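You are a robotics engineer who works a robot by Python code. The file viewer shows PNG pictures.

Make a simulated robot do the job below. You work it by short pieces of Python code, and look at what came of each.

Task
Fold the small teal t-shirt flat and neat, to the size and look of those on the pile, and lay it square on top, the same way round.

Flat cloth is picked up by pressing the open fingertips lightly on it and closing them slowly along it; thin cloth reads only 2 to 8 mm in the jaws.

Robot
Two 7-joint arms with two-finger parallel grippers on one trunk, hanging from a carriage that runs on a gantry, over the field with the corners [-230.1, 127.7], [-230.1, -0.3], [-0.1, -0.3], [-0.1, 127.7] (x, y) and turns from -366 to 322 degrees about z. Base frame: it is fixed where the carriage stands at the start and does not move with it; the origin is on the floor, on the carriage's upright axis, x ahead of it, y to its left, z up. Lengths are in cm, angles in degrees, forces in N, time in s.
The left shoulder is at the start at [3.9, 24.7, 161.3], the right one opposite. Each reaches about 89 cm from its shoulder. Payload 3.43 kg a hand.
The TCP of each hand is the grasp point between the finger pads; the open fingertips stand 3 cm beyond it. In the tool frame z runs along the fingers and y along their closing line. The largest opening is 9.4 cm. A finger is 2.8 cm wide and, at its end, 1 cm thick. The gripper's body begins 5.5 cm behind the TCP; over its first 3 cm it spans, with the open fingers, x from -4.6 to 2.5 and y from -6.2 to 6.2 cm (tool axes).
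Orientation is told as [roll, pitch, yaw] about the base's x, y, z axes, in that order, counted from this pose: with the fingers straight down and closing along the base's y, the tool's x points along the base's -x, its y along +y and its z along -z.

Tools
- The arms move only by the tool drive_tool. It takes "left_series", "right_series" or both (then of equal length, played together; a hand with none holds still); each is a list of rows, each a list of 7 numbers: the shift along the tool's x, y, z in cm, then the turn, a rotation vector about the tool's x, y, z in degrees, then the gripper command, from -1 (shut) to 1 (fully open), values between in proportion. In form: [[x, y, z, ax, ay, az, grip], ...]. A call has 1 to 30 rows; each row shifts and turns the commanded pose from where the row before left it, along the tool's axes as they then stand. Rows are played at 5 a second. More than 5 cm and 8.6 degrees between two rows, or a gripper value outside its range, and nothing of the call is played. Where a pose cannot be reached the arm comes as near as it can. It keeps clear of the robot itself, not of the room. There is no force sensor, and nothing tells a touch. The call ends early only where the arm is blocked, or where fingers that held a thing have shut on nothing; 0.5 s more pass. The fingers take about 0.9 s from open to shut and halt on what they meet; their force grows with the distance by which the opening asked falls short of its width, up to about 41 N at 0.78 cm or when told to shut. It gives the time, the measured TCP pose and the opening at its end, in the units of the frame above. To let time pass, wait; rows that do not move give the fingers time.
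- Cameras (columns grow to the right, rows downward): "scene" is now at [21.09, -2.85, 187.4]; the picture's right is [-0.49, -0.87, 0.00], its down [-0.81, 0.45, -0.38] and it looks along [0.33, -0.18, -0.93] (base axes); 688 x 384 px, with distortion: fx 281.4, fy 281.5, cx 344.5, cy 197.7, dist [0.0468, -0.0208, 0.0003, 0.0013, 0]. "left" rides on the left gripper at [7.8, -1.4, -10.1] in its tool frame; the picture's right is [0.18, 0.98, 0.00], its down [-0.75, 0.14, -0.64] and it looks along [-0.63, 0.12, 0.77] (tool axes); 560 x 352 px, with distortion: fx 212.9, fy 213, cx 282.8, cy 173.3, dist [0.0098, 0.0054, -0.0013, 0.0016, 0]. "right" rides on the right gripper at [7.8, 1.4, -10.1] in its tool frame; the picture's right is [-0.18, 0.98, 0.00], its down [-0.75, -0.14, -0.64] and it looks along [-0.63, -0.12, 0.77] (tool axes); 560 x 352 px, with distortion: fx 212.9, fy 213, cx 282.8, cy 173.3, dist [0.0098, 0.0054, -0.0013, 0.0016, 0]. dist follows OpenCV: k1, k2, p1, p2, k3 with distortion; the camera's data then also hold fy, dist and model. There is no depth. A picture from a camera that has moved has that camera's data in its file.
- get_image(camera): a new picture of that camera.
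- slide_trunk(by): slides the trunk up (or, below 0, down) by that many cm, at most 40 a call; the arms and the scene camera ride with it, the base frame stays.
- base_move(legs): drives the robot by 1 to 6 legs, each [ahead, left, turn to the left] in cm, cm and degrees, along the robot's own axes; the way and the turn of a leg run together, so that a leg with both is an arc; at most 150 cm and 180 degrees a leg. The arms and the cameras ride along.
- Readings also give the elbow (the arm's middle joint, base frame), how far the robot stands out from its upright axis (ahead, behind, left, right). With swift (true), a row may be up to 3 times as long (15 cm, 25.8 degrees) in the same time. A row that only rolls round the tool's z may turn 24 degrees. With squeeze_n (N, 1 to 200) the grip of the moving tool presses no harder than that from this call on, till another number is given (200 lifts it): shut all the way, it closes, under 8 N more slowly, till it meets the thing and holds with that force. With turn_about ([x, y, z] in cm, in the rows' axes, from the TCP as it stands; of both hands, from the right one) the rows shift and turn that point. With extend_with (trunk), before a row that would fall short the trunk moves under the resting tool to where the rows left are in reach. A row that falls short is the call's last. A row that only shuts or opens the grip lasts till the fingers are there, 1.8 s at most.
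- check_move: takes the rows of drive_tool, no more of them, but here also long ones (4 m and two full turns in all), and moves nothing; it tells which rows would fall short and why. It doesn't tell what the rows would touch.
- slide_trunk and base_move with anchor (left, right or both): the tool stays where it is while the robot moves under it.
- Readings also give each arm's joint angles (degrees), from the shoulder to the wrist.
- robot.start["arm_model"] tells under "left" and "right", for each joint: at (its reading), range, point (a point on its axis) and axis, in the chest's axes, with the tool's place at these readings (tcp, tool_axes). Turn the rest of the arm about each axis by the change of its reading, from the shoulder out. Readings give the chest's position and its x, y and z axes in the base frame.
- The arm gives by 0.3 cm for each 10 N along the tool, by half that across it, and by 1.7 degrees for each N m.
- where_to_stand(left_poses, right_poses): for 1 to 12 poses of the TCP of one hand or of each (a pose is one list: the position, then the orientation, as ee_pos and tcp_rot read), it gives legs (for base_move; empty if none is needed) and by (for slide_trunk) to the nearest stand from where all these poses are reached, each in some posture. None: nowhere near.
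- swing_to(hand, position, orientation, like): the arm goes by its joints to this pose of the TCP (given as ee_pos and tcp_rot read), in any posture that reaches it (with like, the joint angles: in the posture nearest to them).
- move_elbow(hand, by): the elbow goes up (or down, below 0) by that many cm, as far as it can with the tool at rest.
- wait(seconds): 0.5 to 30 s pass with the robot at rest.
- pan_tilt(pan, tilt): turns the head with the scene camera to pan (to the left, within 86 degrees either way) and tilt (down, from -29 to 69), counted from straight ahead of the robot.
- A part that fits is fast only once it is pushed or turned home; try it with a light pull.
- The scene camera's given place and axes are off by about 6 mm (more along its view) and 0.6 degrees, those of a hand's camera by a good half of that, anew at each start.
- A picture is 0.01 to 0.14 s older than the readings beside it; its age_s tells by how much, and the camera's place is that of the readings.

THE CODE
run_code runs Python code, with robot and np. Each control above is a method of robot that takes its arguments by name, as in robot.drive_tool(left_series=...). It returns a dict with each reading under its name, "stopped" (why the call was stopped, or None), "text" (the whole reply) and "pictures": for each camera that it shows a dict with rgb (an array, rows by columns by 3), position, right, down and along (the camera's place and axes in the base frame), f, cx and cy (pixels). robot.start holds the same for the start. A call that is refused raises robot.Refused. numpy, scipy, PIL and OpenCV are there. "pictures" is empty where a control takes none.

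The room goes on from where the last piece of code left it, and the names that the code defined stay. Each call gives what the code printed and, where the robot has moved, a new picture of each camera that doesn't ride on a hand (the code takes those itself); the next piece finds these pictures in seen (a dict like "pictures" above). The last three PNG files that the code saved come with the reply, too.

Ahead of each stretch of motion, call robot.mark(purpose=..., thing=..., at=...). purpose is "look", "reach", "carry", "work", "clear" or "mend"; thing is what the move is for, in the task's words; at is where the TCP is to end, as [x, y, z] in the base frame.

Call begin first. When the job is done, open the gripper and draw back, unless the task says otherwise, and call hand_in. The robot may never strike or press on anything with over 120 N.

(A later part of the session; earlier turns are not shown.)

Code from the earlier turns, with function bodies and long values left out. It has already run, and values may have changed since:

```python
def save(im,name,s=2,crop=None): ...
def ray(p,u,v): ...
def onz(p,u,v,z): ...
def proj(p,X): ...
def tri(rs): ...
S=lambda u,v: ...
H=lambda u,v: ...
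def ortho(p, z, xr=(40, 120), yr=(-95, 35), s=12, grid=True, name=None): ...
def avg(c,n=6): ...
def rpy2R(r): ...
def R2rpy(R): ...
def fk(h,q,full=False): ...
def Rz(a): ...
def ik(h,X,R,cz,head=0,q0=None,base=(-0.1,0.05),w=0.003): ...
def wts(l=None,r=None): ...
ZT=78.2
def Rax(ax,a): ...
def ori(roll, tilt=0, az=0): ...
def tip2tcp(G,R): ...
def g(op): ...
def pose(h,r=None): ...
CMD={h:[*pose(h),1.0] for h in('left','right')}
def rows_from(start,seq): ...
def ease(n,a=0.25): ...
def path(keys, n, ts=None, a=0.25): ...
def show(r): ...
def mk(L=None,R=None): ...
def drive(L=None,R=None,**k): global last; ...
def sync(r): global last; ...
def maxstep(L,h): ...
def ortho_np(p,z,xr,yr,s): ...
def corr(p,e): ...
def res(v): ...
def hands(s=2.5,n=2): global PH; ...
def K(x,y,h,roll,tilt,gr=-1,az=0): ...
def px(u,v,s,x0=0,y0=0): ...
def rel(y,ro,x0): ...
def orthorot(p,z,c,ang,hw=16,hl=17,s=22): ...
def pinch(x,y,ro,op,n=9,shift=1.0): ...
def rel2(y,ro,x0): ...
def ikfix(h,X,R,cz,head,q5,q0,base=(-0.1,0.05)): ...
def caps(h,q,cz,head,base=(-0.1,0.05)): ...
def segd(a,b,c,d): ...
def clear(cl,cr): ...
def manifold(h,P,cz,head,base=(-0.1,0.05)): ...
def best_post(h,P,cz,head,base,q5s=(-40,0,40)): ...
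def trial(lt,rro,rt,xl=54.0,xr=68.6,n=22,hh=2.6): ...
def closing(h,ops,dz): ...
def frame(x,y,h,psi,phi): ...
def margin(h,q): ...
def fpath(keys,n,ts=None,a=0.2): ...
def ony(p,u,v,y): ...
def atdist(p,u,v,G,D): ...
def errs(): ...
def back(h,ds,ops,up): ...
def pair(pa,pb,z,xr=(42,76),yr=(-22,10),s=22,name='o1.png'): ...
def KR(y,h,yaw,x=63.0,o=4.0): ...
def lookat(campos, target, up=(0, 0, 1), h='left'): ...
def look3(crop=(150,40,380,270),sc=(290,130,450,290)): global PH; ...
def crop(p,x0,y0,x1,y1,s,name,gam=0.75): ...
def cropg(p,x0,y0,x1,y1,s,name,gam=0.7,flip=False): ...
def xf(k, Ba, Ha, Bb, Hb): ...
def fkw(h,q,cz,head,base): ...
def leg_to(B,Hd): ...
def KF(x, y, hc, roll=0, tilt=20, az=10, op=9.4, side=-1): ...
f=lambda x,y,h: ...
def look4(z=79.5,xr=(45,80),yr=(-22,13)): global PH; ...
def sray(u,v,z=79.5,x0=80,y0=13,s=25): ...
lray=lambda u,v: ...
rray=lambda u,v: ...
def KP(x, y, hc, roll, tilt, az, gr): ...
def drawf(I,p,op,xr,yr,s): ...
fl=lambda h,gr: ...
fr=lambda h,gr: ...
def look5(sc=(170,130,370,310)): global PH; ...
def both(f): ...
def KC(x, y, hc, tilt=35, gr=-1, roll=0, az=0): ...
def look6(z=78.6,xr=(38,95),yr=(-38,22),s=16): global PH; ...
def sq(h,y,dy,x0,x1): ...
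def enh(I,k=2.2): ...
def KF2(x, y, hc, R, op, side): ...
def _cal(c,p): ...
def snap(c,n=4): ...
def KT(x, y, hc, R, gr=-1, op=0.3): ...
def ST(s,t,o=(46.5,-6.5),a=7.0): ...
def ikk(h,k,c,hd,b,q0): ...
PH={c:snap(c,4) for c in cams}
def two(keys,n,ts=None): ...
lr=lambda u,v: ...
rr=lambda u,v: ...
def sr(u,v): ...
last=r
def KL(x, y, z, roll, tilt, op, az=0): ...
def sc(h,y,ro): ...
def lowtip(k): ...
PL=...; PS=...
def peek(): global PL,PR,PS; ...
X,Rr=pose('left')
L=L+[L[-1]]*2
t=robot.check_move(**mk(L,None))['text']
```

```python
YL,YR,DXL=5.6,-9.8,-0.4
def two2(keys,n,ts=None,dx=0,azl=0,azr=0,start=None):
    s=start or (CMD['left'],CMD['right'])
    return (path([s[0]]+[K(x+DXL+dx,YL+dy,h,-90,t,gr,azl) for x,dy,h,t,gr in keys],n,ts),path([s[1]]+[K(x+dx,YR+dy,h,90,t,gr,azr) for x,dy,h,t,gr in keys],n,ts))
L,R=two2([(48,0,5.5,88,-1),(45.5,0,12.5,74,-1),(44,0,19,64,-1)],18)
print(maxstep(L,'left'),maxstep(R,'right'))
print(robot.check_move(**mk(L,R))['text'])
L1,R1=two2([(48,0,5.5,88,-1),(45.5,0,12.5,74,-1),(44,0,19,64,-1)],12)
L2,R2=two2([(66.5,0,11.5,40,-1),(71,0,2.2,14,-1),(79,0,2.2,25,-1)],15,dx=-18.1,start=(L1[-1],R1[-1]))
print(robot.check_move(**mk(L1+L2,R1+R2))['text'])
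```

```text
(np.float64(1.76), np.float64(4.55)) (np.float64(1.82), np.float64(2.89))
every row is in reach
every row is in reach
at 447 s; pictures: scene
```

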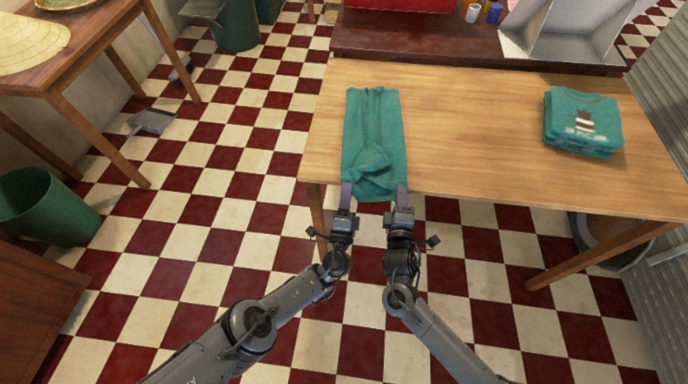

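```python
robot.mark(purpose='work',thing='teal t-shirt (half fold)',at=[41.3,-2.1,98.5])
r=drive(L,R)
look6(z=78.6,xr=(38,95),yr=(-25,22),s=16)
```

```text
left [40.8, 5.64, 98.45] [64.3, -0.3, -90.1] gap 0.61 q [49.9, 26.8, -67.0, 112.9, 27.4, -82.4, -47.2] elb [10.6, 37.1, 96.5] err [-0.1   0.04 -0.07]
right [41.24, -9.86, 98.42] [-64.0, -0.1, 90.1] gap 0.68 q [35.6, 18.1, -51.9, 112.8, 52.3, -75.4, -88.5] elb [5.8, -32.9, 90.2] err [-0.06 -0.06 -0.1 ]
chest [-18.67, 0.14, 115.86] [-18.63, 0.14, -0.6] t 451.3 stopped None
at 453 s; pictures: scene, l.png, r.png, s.png
```

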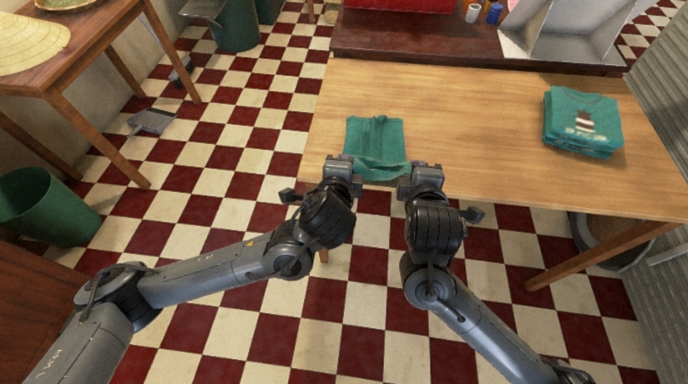

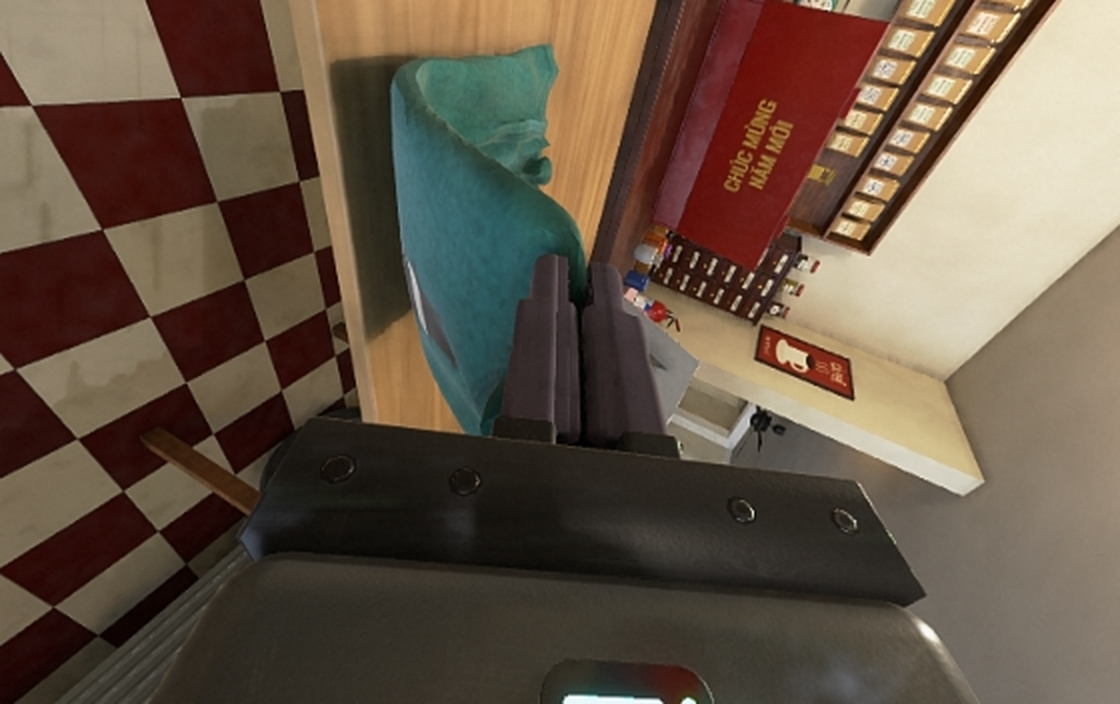

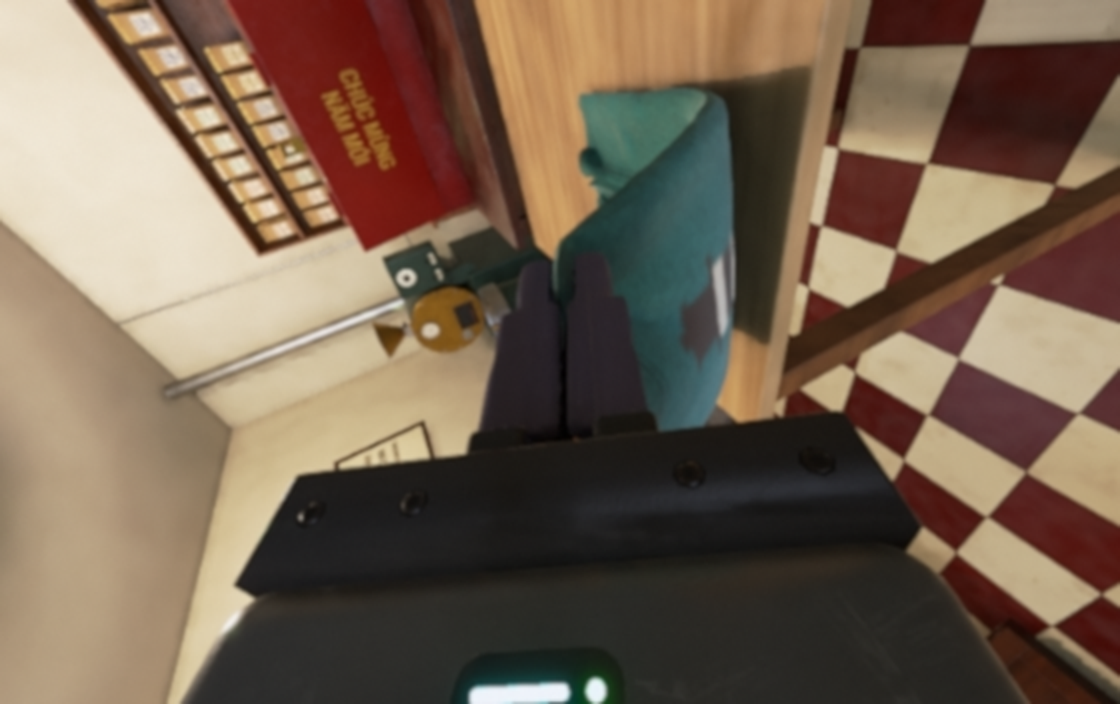

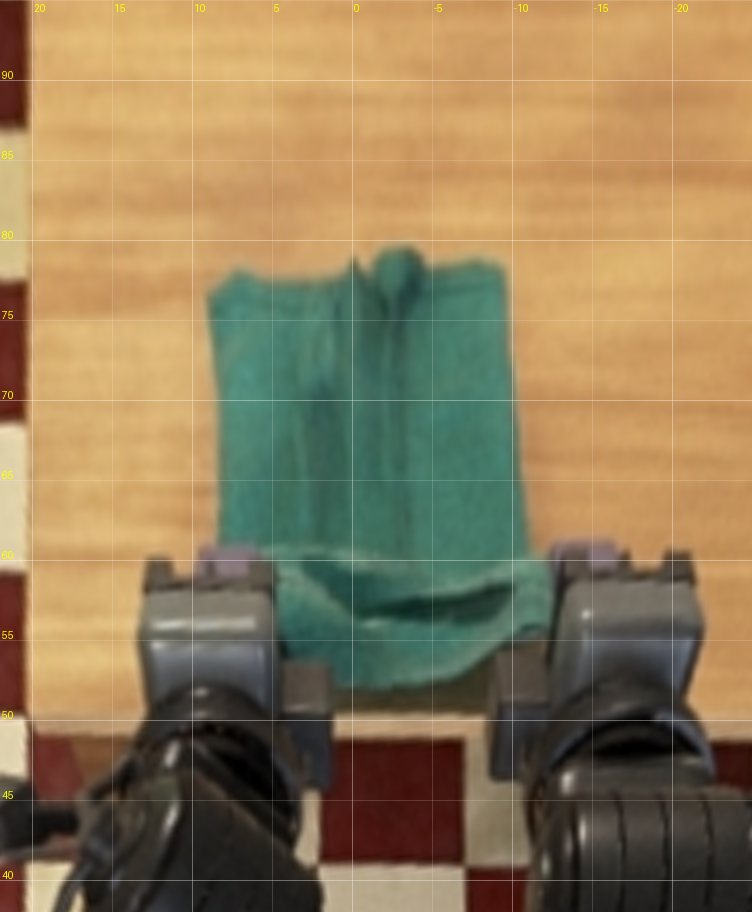

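```python
robot.mark(purpose='work',thing='teal t-shirt (half fold)',at=[58.8,-2.3,96.5])
L,R=two2([(43.2,0,16.8,58,-1)],4)
r=drive(L,R)
r=robot.base_move(legs=[[18.2,0,0]]);sync(r);show(r)
look6(z=78.6,xr=(38,95),yr=(-25,22),s=16)
```

```text
left [40.17, 5.63, 96.53] [58.0, -0.2, -90.1] gap 0.61 q [42.5, 22.5, -58.1, 112.3, 23.8, -85.1, -52.5] elb [8.7, 35.0, 93.2] err [-0.09  0.03 -0.06]
right [40.59, -9.82, 96.49] [-58.1, -0.1, 90.1] gap 0.68 q [34.7, 17.1, -50.6, 112.2, 51.2, -80.5, -88.9] elb [5.5, -32.4, 89.8] err [-0.07 -0.02 -0.1 ]
chest [-18.68, 0.14, 115.86] [-18.63, 0.14, -0.6] t 454.3 stopped None
left [58.39, 5.44, 96.62] [58.1, -0.2, -90.1] gap 0.61 q [42.6, 22.6, -58.2, 112.4, 23.8, -85.2, -52.4] elb [26.9, 34.9, 93.2] err [0. 0. 0.]
right [58.77, -10.04, 96.56] [-58.1, -0.1, 90.0] gap 0.68 q [34.7, 17.1, -50.6, 112.2, 51.2, -80.5, -88.9] elb [23.5, -32.5, 89.8] err [0. 0. 0.]
chest [-0.5, 0.05, 115.86] [-0.29, -0.04, -0.9] t 456.6 stopped None
at 463 s; pictures: scene, l.png, r.png, s.png
```

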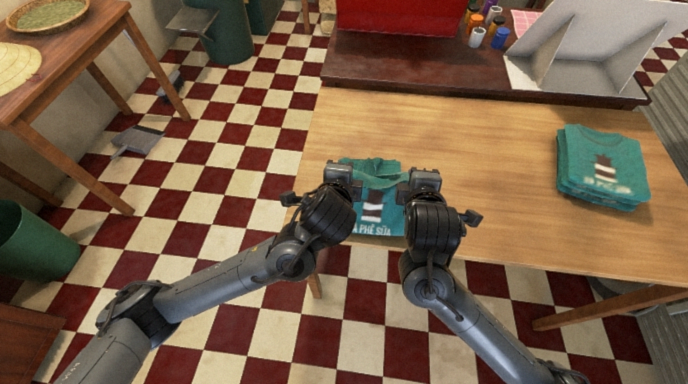

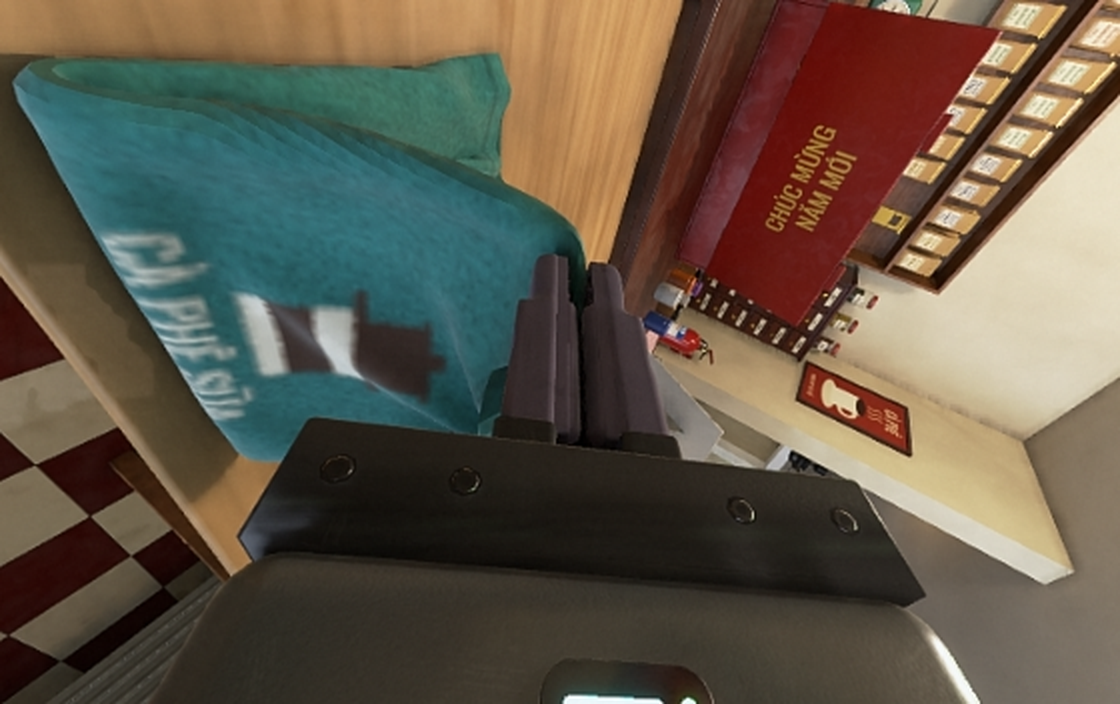

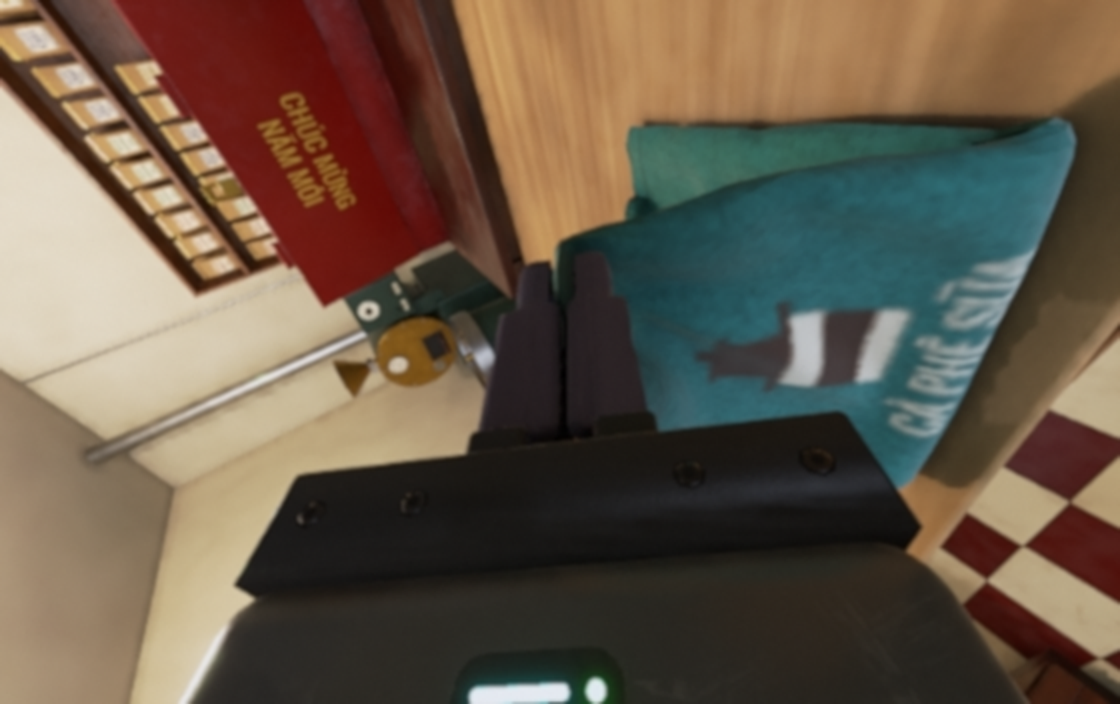

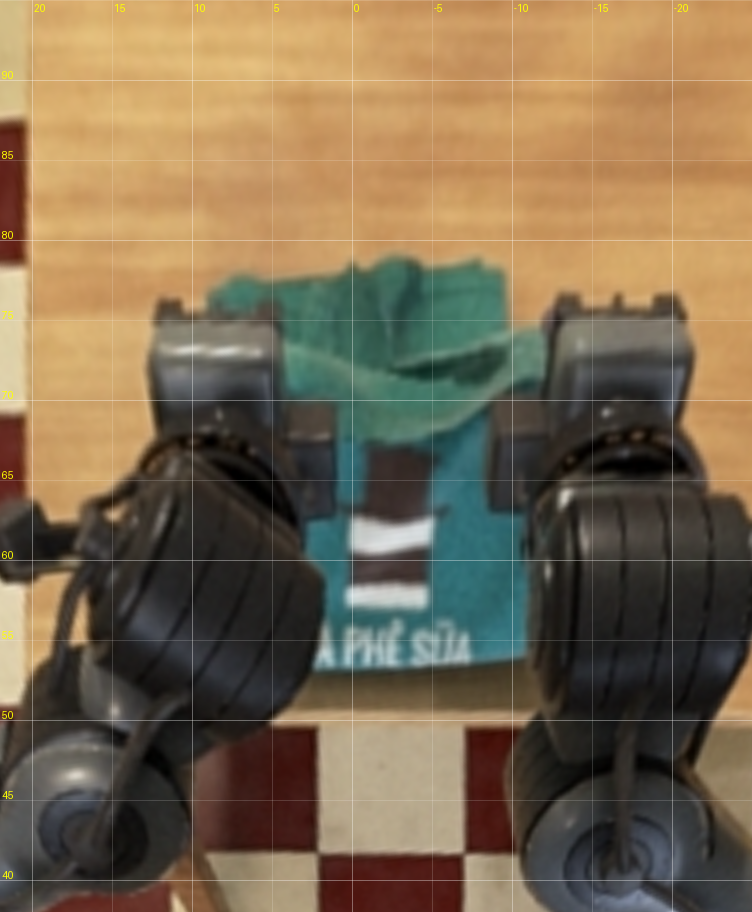

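```python
robot.mark(purpose='work',thing='teal t-shirt (half fold)',at=[71.3,-0.3,83.1])
L=path([CMD['left'],K(66.0,5.9,10.6,-90,38),K(69.5,6.7,5.2,-90,24),K(71.5,7.8,2.1,-90,14)],20,[0,1,1.75,2.3])
R=path([CMD['right'],K(66.6,-10.1,10.6,90,38),K(70.2,-9.4,5.2,90,24),K(72.3,-8.4,2.1,90,14)],20,[0,1,1.75,2.3])
print(maxstep(L,'left'),maxstep(R,'right'))
t=robot.check_move(**mk(L,R))['text'];print(t)
if 'every row' in t:
    r=drive(L,R)
    look6(z=79.5,xr=(45,90),yr=(-22,20),s=20)
```

```text
(np.float64(1.29), np.float64(2.86)) (np.float64(1.3), np.float64(2.86))
every row is in reach
left [70.75, 7.7, 83.2] [14.2, -0.2, -90.0] gap 0.61 q [51.2, -10.1, -12.8, 49.8, 4.4, -88.0, -77.4] elb [31.5, 17.7, 97.4] err [-0.02 -0.1  -0.01]
right [71.54, -8.48, 83.24] [-14.2, -0.3, 89.9] gap 0.68 q [55.5, -14.0, -11.2, 41.1, 23.0, -83.7, -95.7] elb [32.0, -16.1, 99.9] err [-0.03 -0.08  0.03]
chest [-0.53, 0.04, 115.86] [-0.25, -0.04, -0.9] t 468.4 stopped None
at 469 s; pictures: scene, l.png, r.png, s.png
```

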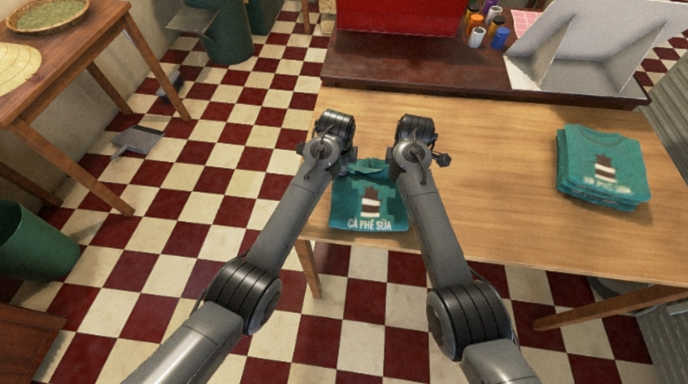

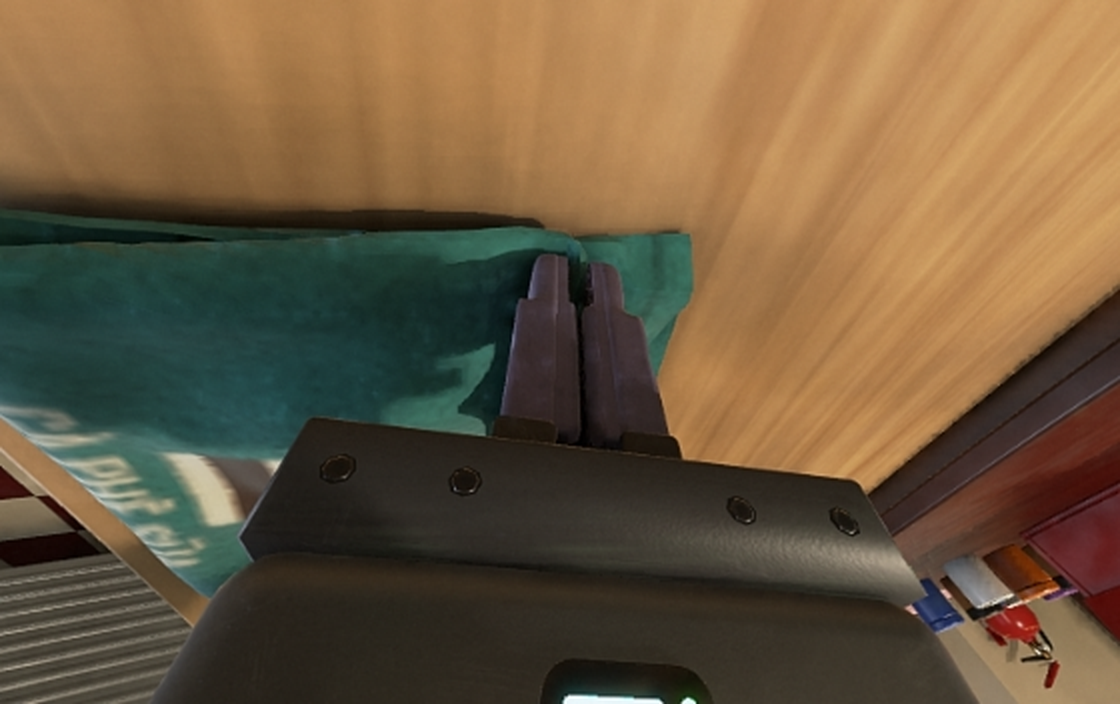

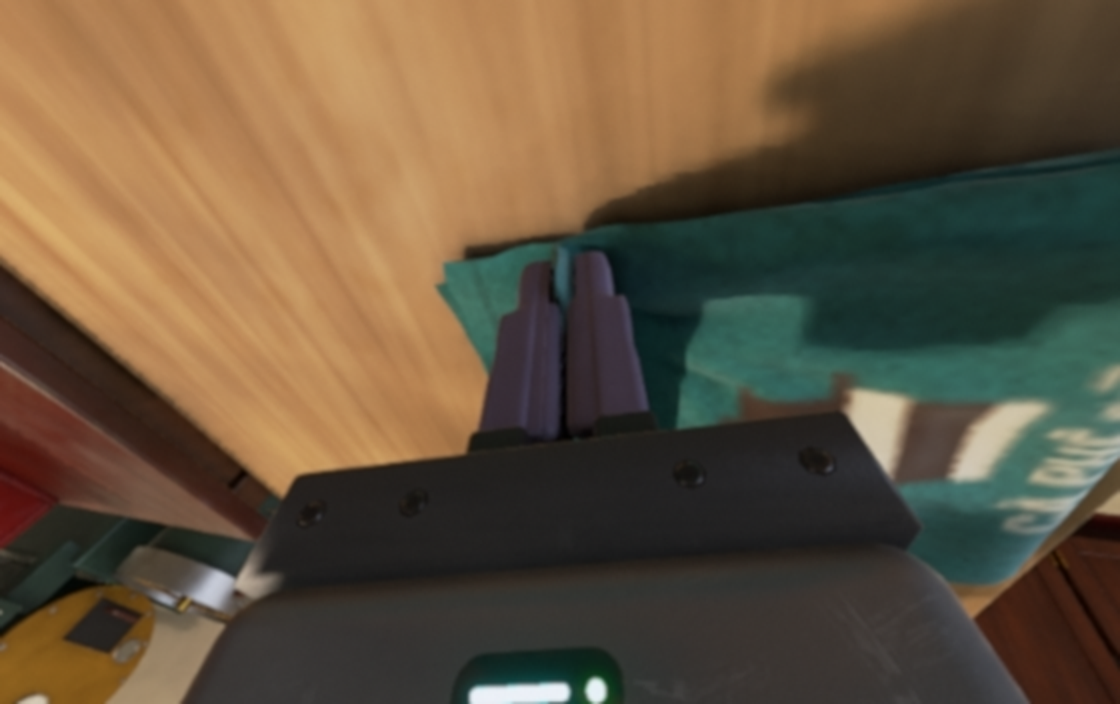

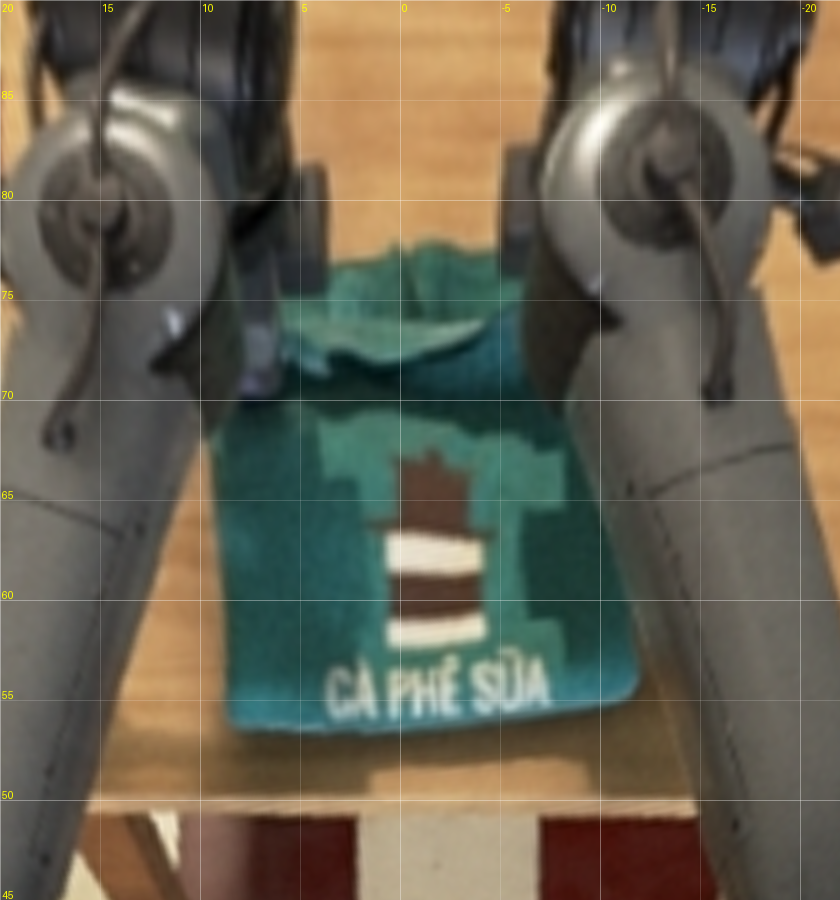

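```python
for n,pts in(('left',[(690,235),(692,295),(525,228),(360,232),(200,228),(0,212),(0,250)]),('right',[(445,265),(438,287),(600,228),(800,203),(1000,168),(1119,150)])):
    for u,v in pts: print(n,u,v,[onz(PH[n],u/2,v/2,z).round(1).tolist() for z in (78.5,79.3,80.0)])
cropg(PH['left'],180,100,360,225,6,'l.png',0.6)
cropg(PH['scene'],320,140,430,240,9,'s.png',0.7)
```

```text
left 690 235 [[76.8, 9.1, 78.5], [76.2, 9.5, 79.3], [75.7, 9.8, 80.0]]
left 692 295 [[78.1, 6.3, 78.5], [77.4, 6.8, 79.3], [76.9, 7.3, 80.0]]
left 525 228 [[70.0, 9.0, 78.5], [69.8, 9.4, 79.3], [69.7, 9.7, 80.0]]
left 360 232 [[64.6, 8.5, 78.5], [64.8, 8.9, 79.3], [64.9, 9.3, 80.0]]
left 200 228 [[60.4, 8.3, 78.5], [60.7, 8.8, 79.3], [61.0, 9.1, 80.0]]
left 0 212 [[56.3, 8.4, 78.5], [56.9, 8.8, 79.3], [57.4, 9.2, 80.0]]
left 0 250 [[55.7, 7.3, 78.5], [56.4, 7.8, 79.3], [56.9, 8.2, 80.0]]
right 445 265 [[78.2, -8.6, 78.5], [77.6, -9.0, 79.3], [77.1, -9.4, 80.0]]
right 438 287 [[79.1, -7.5, 78.5], [78.4, -8.0, 79.3], [77.8, -8.4, 80.0]]
right 600 228 [[71.2, -9.8, 78.5], [71.0, -10.2, 79.3], [70.8, -10.5, 80.0]]
right 800 203 [[64.8, -10.1, 78.5], [64.9, -10.5, 79.3], [65.1, -10.8, 80.0]]
right 1000 168 [[60.1, -10.6, 78.5], [60.6, -11.0, 79.3], [60.9, -11.2, 80.0]]
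right 1119 150 [[58.0, -10.8, 78.5], [58.5, -11.1, 79.3], [59.0, -11.4, 80.0]]
at 469 s; pictures: l.png, s.png
```

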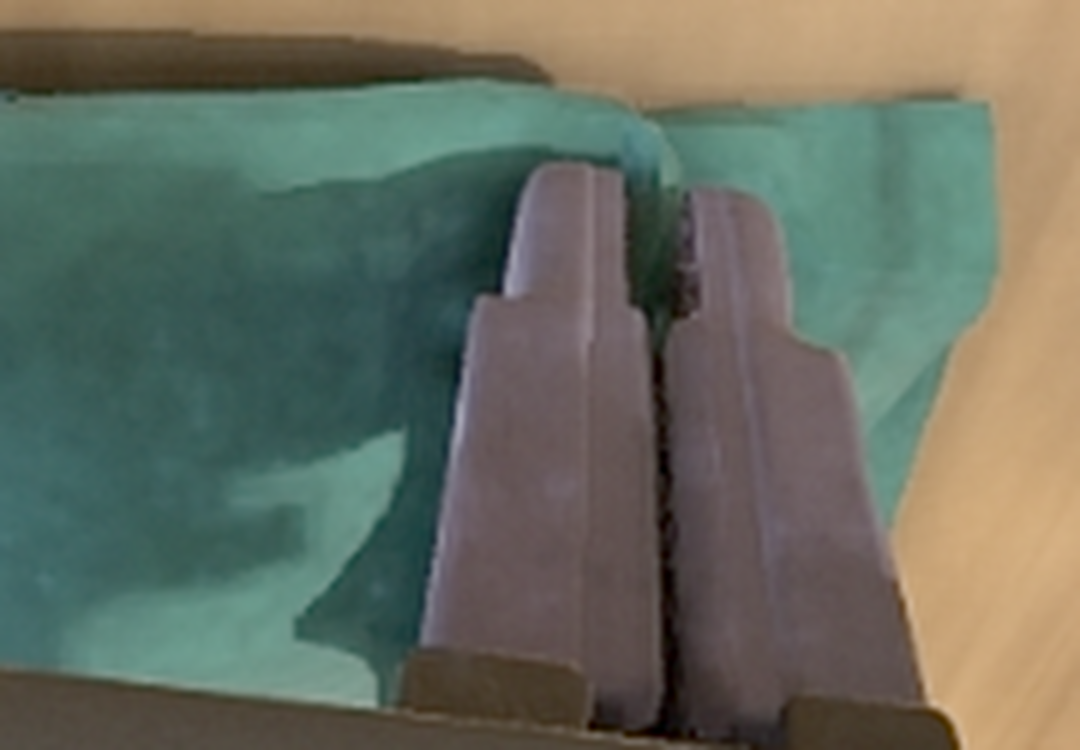

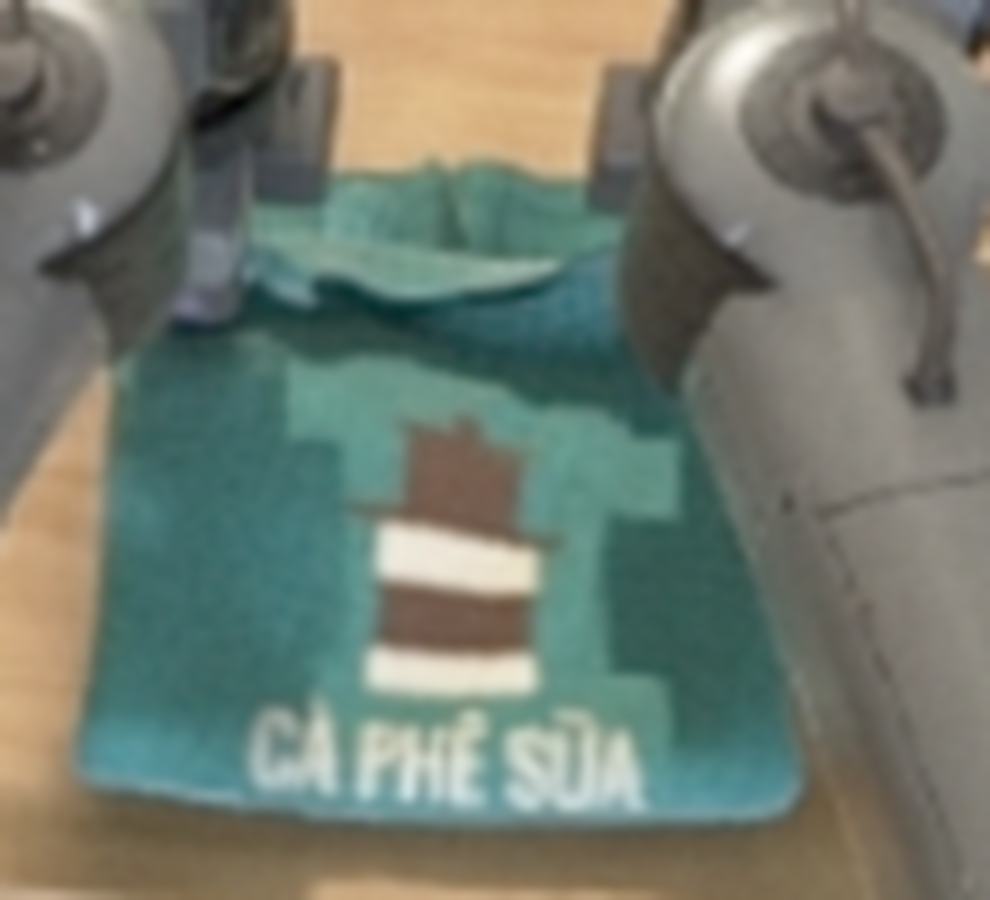

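```python
robot.mark(purpose='work',thing='teal t-shirt (lay the shoulders flat)',at=[76,-0.3,84])
def KN(x,y,h,roll,tilt,op): return KL(x,y,ZT+h,roll,tilt,op)
def rel(h,x,y,ro,dy):
    a=list(CMD[h]);a=(a[0],a[1],g(1.6))
    return [a,a]+path([a,KN(x+0.4,y,2.2,ro,16,4.5),KN(x+3.6,y+dy,2.3,ro,23,5.5)],11,[0,1,2.2])
L=rel('left',71.2,7.8,-90,-0.8);R=rel('right',72.0,-8.4,90,0.5)
t=robot.check_move(**mk(L,R))['text'];print(t)
if 'every row' in t:
    r=drive(L,R)
    look6(z=79.5,xr=(45,90),yr=(-22,20),s=20)
```

```text
every row is in reach
left [76.06, 6.95, 84.25] [22.7, 0.1, -90.0] gap 5.43 q [60.3, -11.3, -13.1, 33.6, 3.5, -72.7, -75.6] elb [33.9, 16.9, 102.1] err [-0.1  -0.05 -0.09]
right [76.89, -7.88, 84.34] [-22.9, 0.0, 89.8] gap 5.59 q [67.4, -15.1, -6.7, 19.8, 13.8, -65.3, -87.6] elb [34.6, -15.8, 106.2] err [-0.07  0.02  0.  ]
chest [-0.54, 0.06, 115.86] [-0.25, -0.03, -0.9] t 472.3 stopped None
at 472 s; pictures: scene, l.png, r.png, s.png
```

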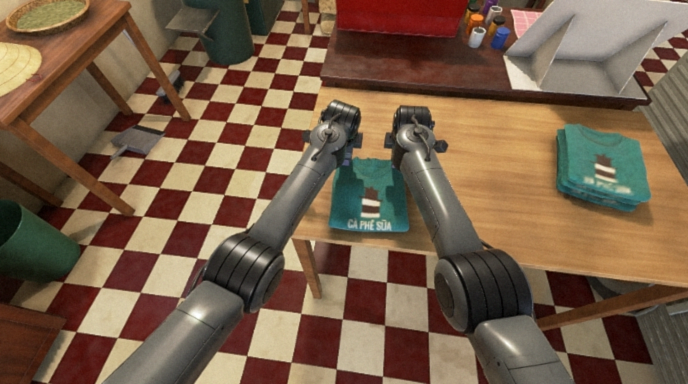

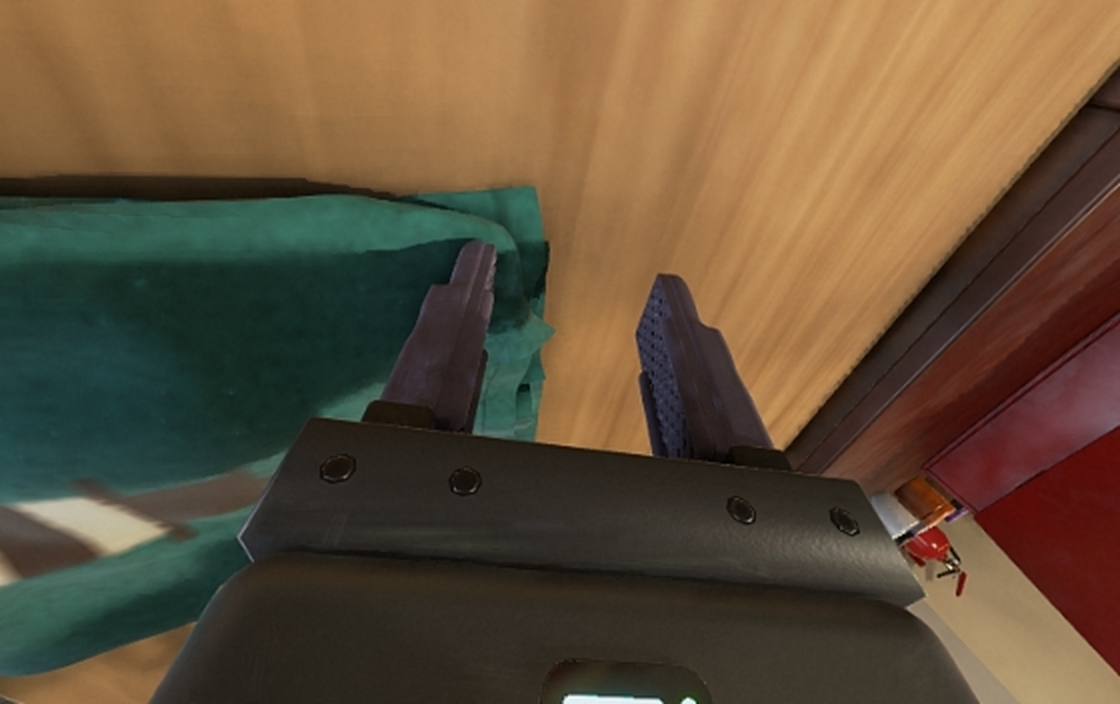

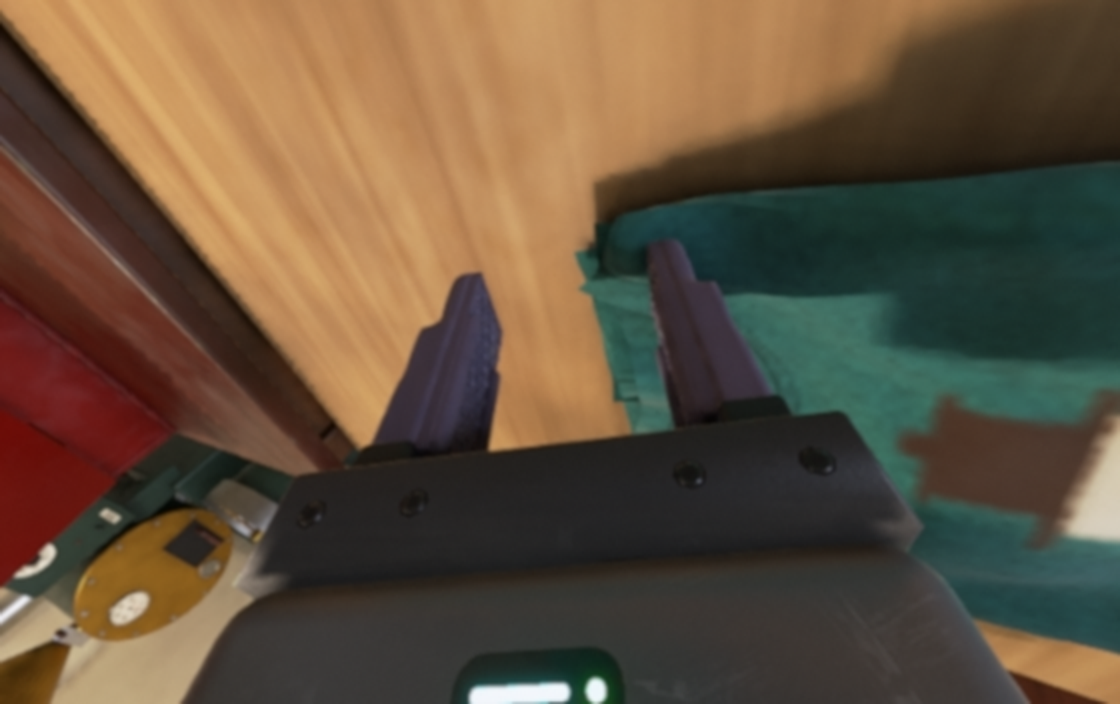

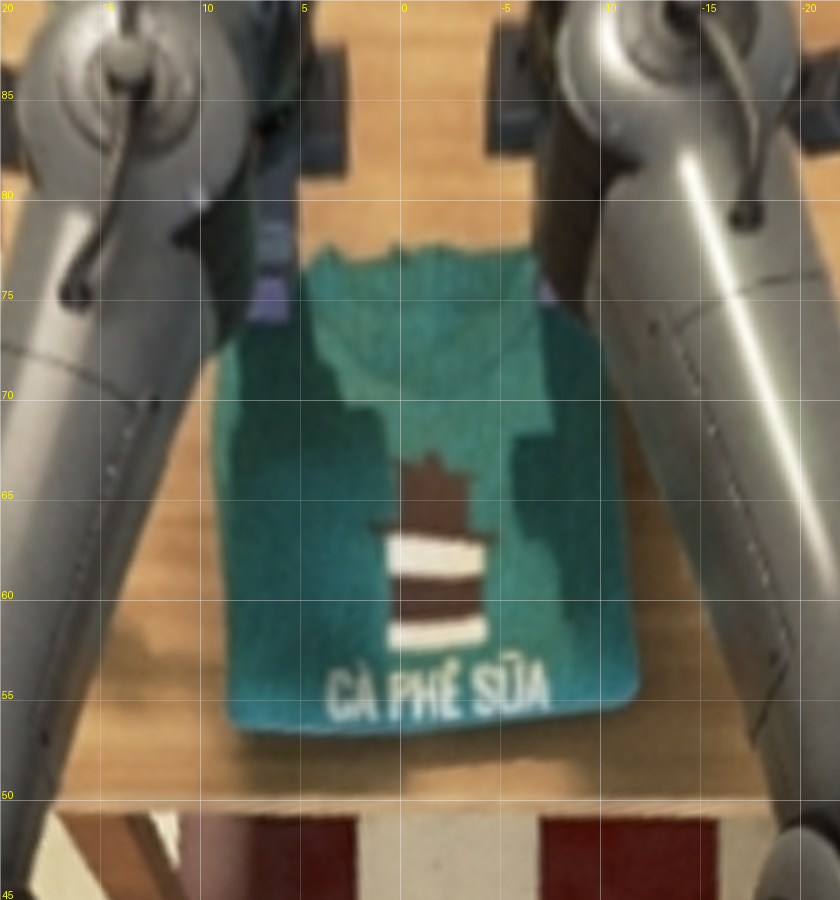

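```python
B=tuple(last['robot x, y, heading'][:2]);Hd=last['robot x, y, heading'][2];cz=last['chest position'][2]
q0=[25,12,-57,73,47,-13,-62]
for bx in (-0.3,-9,-16):
  for czz in (116,106):
    for y in (-1.5,-10):
        out=[]
        for k in (KL(42,y,73,90,102,6),KL(49.5,y,74.5,90,105,6),KL(49.5,y,78.2,90,95,0),K(55,y,14,90,55),K(66,y,24,90,30)):
            q,e,a=ik('right',k[0],k[1],czz,Hd,q0,(bx,0));out.append(f"{q.round(0).astype(int).tolist()}{'' if e<0.1 else ' E%.1f'%e}")
        print(bx,czz,y,' '.join(out))
```

```text
-0.3 116 -1.5 [-1, 8, -73, 82, 76, 15, -75] [8, 5, -70, 75, 73, 12, -70] [7, 8, -70, 87, 69, -1, -79] [53, 22, -80, 115, 39, -93, -49] [57, -8, -35, 80, 30, -109, -84]
-0.3 116 -10 [0, 21, -75, 91, 78, 11, -70] [6, 18, -69, 85, 72, 10, -67] [8, 22, -70, 96, 69, -4, -73] [13, -20, -30, 119, 83, -57, -160] [53, -1, -29, 88, 30, -111, -92]
-0.3 106 -1.5 [1, 12, -75, 105, 74, 8, -92] [9, 10, -71, 98, 71, 3, -87] [9, 10, -69, 106, 69, -10, -95] [55, 17, -66, 118, 30, -104, -53] [65, -15, -20, 77, 1, -114, -67] E0.3
-0.3 106 -10 [-2, 26, -71, 114, 72, 7, -87] [6, 23, -67, 107, 68, 2, -82] [6, 24, -64, 115, 65, -12, -89] [44, 25, -53, 127, 33, -101, -65] [61, -9, -14, 84, 0, -114, -74] E1.5
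-9 116 -1.5 [8, 4, -69, 73, 71, 10, -70] [16, 0, -65, 61, 66, 11, -64] [16, 4, -65, 75, 62, -4, -72] [42, 8, -59, 98, 44, -80, -76] [67, -16, -22, 53, 23, -93, -87]
-9 116 -10 [8, 17, -70, 83, 71, 7, -65] [14, 12, -63, 72, 64, 9, -62] [15, 18, -65, 84, 60, -7, -67] [31, 13, -42, 107, 34, -78, -81] [62, -9, -18, 63, 24, -97, -94]
-9 106 -1.5 [10, 10, -70, 96, 69, 0, -86] [18, 7, -67, 85, 65, -1, -79] [19, 8, -64, 94, 62, -15, -85] [51, 8, -55, 102, 37, -93, -72] [79, -18, -18, 46, 22, -98, -87]
-9 106 -10 [7, 23, -65, 105, 66, -1, -81] [14, 19, -61, 95, 60, -2, -75] [16, 21, -61, 103, 58, -17, -80] [42, 12, -42, 110, 35, -92, -82] [74, -10, -17, 57, 23, -103, -95]
-16 116 -1.5 [15, 0, -65, 62, 65, 9, -64] [24, -8, -57, 44, 60, 16, -59] [24, 0, -62, 61, 56, -3, -65] [41, -1, -44, 83, 33, -71, -79] [89, -19, -11, 10, 0, -70, -69] E0.9
-16 116 -10 [13, 13, -63, 73, 63, 7, -62] [22, 6, -59, 58, 59, 11, -56] [22, 12, -60, 72, 52, -5, -62] [34, 4, -32, 92, 22, -71, -81] [79, -12, -8, 30, 9, -79, -85]
-16 106 -1.5 [17, 7, -66, 86, 65, -3, -79] [26, 3, -64, 72, 60, -2, -71] [27, 6, -63, 81, 57, -17, -75] [50, -2, -43, 86, 34, -82, -81] [97, -19, -7, 10, 0, -76, -71] E1.9
-16 106 -10 [14, 19, -62, 95, 61, -4, -75] [23, 15, -60, 82, 56, -3, -68] [24, 17, -58, 91, 51, -18, -72] [43, 2, -31, 95, 28, -83, -87] [97, -13, -5, 11, 0, -78, -78] E0.3
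at 472 s; pictures: none, as the robot has not moved
```

```python
PA=-13.0;PN=np.array([71.2,-61.75])
def HP(x,y,z,ax,tilt,off=0,op=0,roll=90):
    # packet frame: axis azimuth ax, pitched by tilt about the fold edge; hand yawed by off in the cloth plane; lower finger's tip face at (x,y,z)
    R=Rz(ax)@Rax('y',90-tilt)@Rz(off)@ori(roll,90)
    yv=Rz(ax)@Rax('y',90-tilt)@np.array([0,0,1.])
    return (np.array([x,y,z])+yv*op/2-3*R[:,2],R,g(op))
print(np.abs(HP(50,0,80,0,60)[1]-ori(90,60)).max())
for bx,y in ((-9,-1.5),(-9,-8),(-12,-1.5)):
    out=[]
    for k in (HP(42,y+1,73,3,102,-12,6),HP(49.5,y,74.5,3,105,-12,6),HP(49.5,y,78.2,3,95,-12,0),HP(54,y-3,92,3,55,-12),HP(62,y-12,103,0,30,-12)):
        q,e,a=ik('right',k[0],k[1],116,Hd,q0,(bx,0));out.append(f"{q.round(0).astype(int).tolist()}{'' if e<0.1 else ' E%.1f'%e}")
    print(bx,y,' '.join(out))
def PS_(s,t=0): return PN+s*np.array([np.cos(np.radians(PA)),np.sin(np.radians(PA))])+t*np.array([-np.sin(np.radians(PA)),np.cos(np.radians(PA))])
for roll in (90,):
 for czz in (106,112):
  for off in (0,-12,-20):
    o=[]
    for tilt in (60,70,80,90):
        best=None
        for s in np.arange(18,26.1,0.5):
            k=HP(*PS_(s),102.5,PA,tilt,off,0,roll)
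            q,e,a=ik('right',k[0],k[1],czz,44,[60,70,-60,15,10,-20,-60],(-0.2,-0.2))
            if e<0.05 and a<0.1: best=(float(s),q.round(0).astype(int).tolist())
            else: break
        o.append(best)
    print(czz,off,o)
```

```text
1.1102230246251565e-16
-9 -1.5 [8, -6, -66, 63, 78, 11, -68] [16, -10, -61, 51, 73, 13, -62] [16, -4, -63, 66, 69, -3, -73] [55, 16, -76, 99, 43, -92, -59] [62, 1, -35, 74, 27, -108, -88]
-9 -8 [7, 5, -66, 74, 76, 9, -68] [15, 2, -61, 64, 71, 9, -62] [15, 6, -62, 77, 67, -5, -72] [48, 24, -68, 105, 43, -88, -66] [59, 6, -29, 78, 26, -108, -93]
-12 -1.5 [12, -8, -64, 58, 76, 10, -66] [20, -13, -56, 44, 70, 15, -60] [20, -6, -61, 60, 67, -3, -70] [52, 12, -69, 92, 47, -87, -69] [65, -2, -32, 65, 26, -102, -89]
106 0 [(19.5, [114, 85, 4, 8, -11, -49, -119]), (21.0, [30, 99, -44, 18, -18, 25, 8]), None, None]
106 -12 [(21.0, [102, 85, -21, 10, -22, -38, -82]), (23.0, [92, 84, -13, 7, -19, -23, -81]), None, None]
106 -20 [(22.0, [98, 82, -23, 10, -11, -37, -82]), (23.5, [85, 85, -37, 13, -18, -21, -50]), (24.5, [63, 89, -54, 20, -11, -9, -10]), (25.0, [68, 80, -35, 3, 1, 2, -34])]
112 0 [(19.5, [22, 98, -51, 18, -18, 30, 18]), None, None, None]
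112 -12 [(21.5, [86, 84, -3, 3, -17, -30, -89]), None, None, None]
112 -20 [(22.0, [84, 83, -30, 6, -20, -26, -61]), (23.5, [63, 86, -45, 13, -19, -10, -22]), (24.5, [61, 80, -33, 3, -6, -2, -31]), (24.5, [39, 77, -18, 6, 7, 2, -23])]
at 472 s; pictures: none, as the robot has not moved
```

```python
def KB(x,y,hc,roll,tilt,op):
    # outer corner of the lower finger's tip over (x,y) at height hc
    R=ori(roll,tilt);yv=R[:,1]*np.sign(R[2,1])
    return (np.array([x,y,ZT+hc])+yv*(op/2+1.0)-3*R[:,2],R,g(op))
robot.mark(purpose='reach',thing='folded teal t-shirt',at=[61,-1.7,87])
L=path([CMD['left'],KB(72.5,6.8,5.5,-90,26,5.5),KB(64,5.6,7,-90,30,5),KB(59.1,5.0,5.0,-90,30,5)],13,[0,1,2.3,3.3])
R=path([CMD['right'],KB(73.3,-8.0,5.5,90,26,5.5),KB(65,-8.2,7,90,30,5),KB(60.0,-8.3,5.0,90,30,5)],13,[0,1,2.3,3.3])
print(maxstep(L,'left'),maxstep(R,'right'))
t=robot.check_move(**mk(L,R))['text'];print(t)
if 'every row' in t:
    r=drive(L,R)
    look6(z=79.5,xr=(45,90),yr=(-22,20),s=20)
```

```text
(np.float64(2.66), np.float64(0.97)) (np.float64(2.56), np.float64(0.97))
every row is in reach
left [60.57, 5.02, 87.53] [29.7, -0.1, -90.0] gap 5.13 q [31.7, 0.0, -30.8, 93.2, 9.0, -95.0, -67.6] elb [23.8, 22.8, 88.4] err [-0.06  0.02 -0.02]
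right [61.51, -8.33, 87.51] [-30.0, -0.2, 90.0] gap 4.98 q [33.8, 0.0, -34.0, 90.2, 39.7, -94.0, -96.1] elb [24.2, -23.1, 89.1] err [-0.02 -0.03 -0.04]
chest [-0.54, 0.05, 115.8] [-0.25, -0.03, -0.9] t 475.4 stopped None
at 475 s; pictures: scene, l.png, r.png, s.png
```

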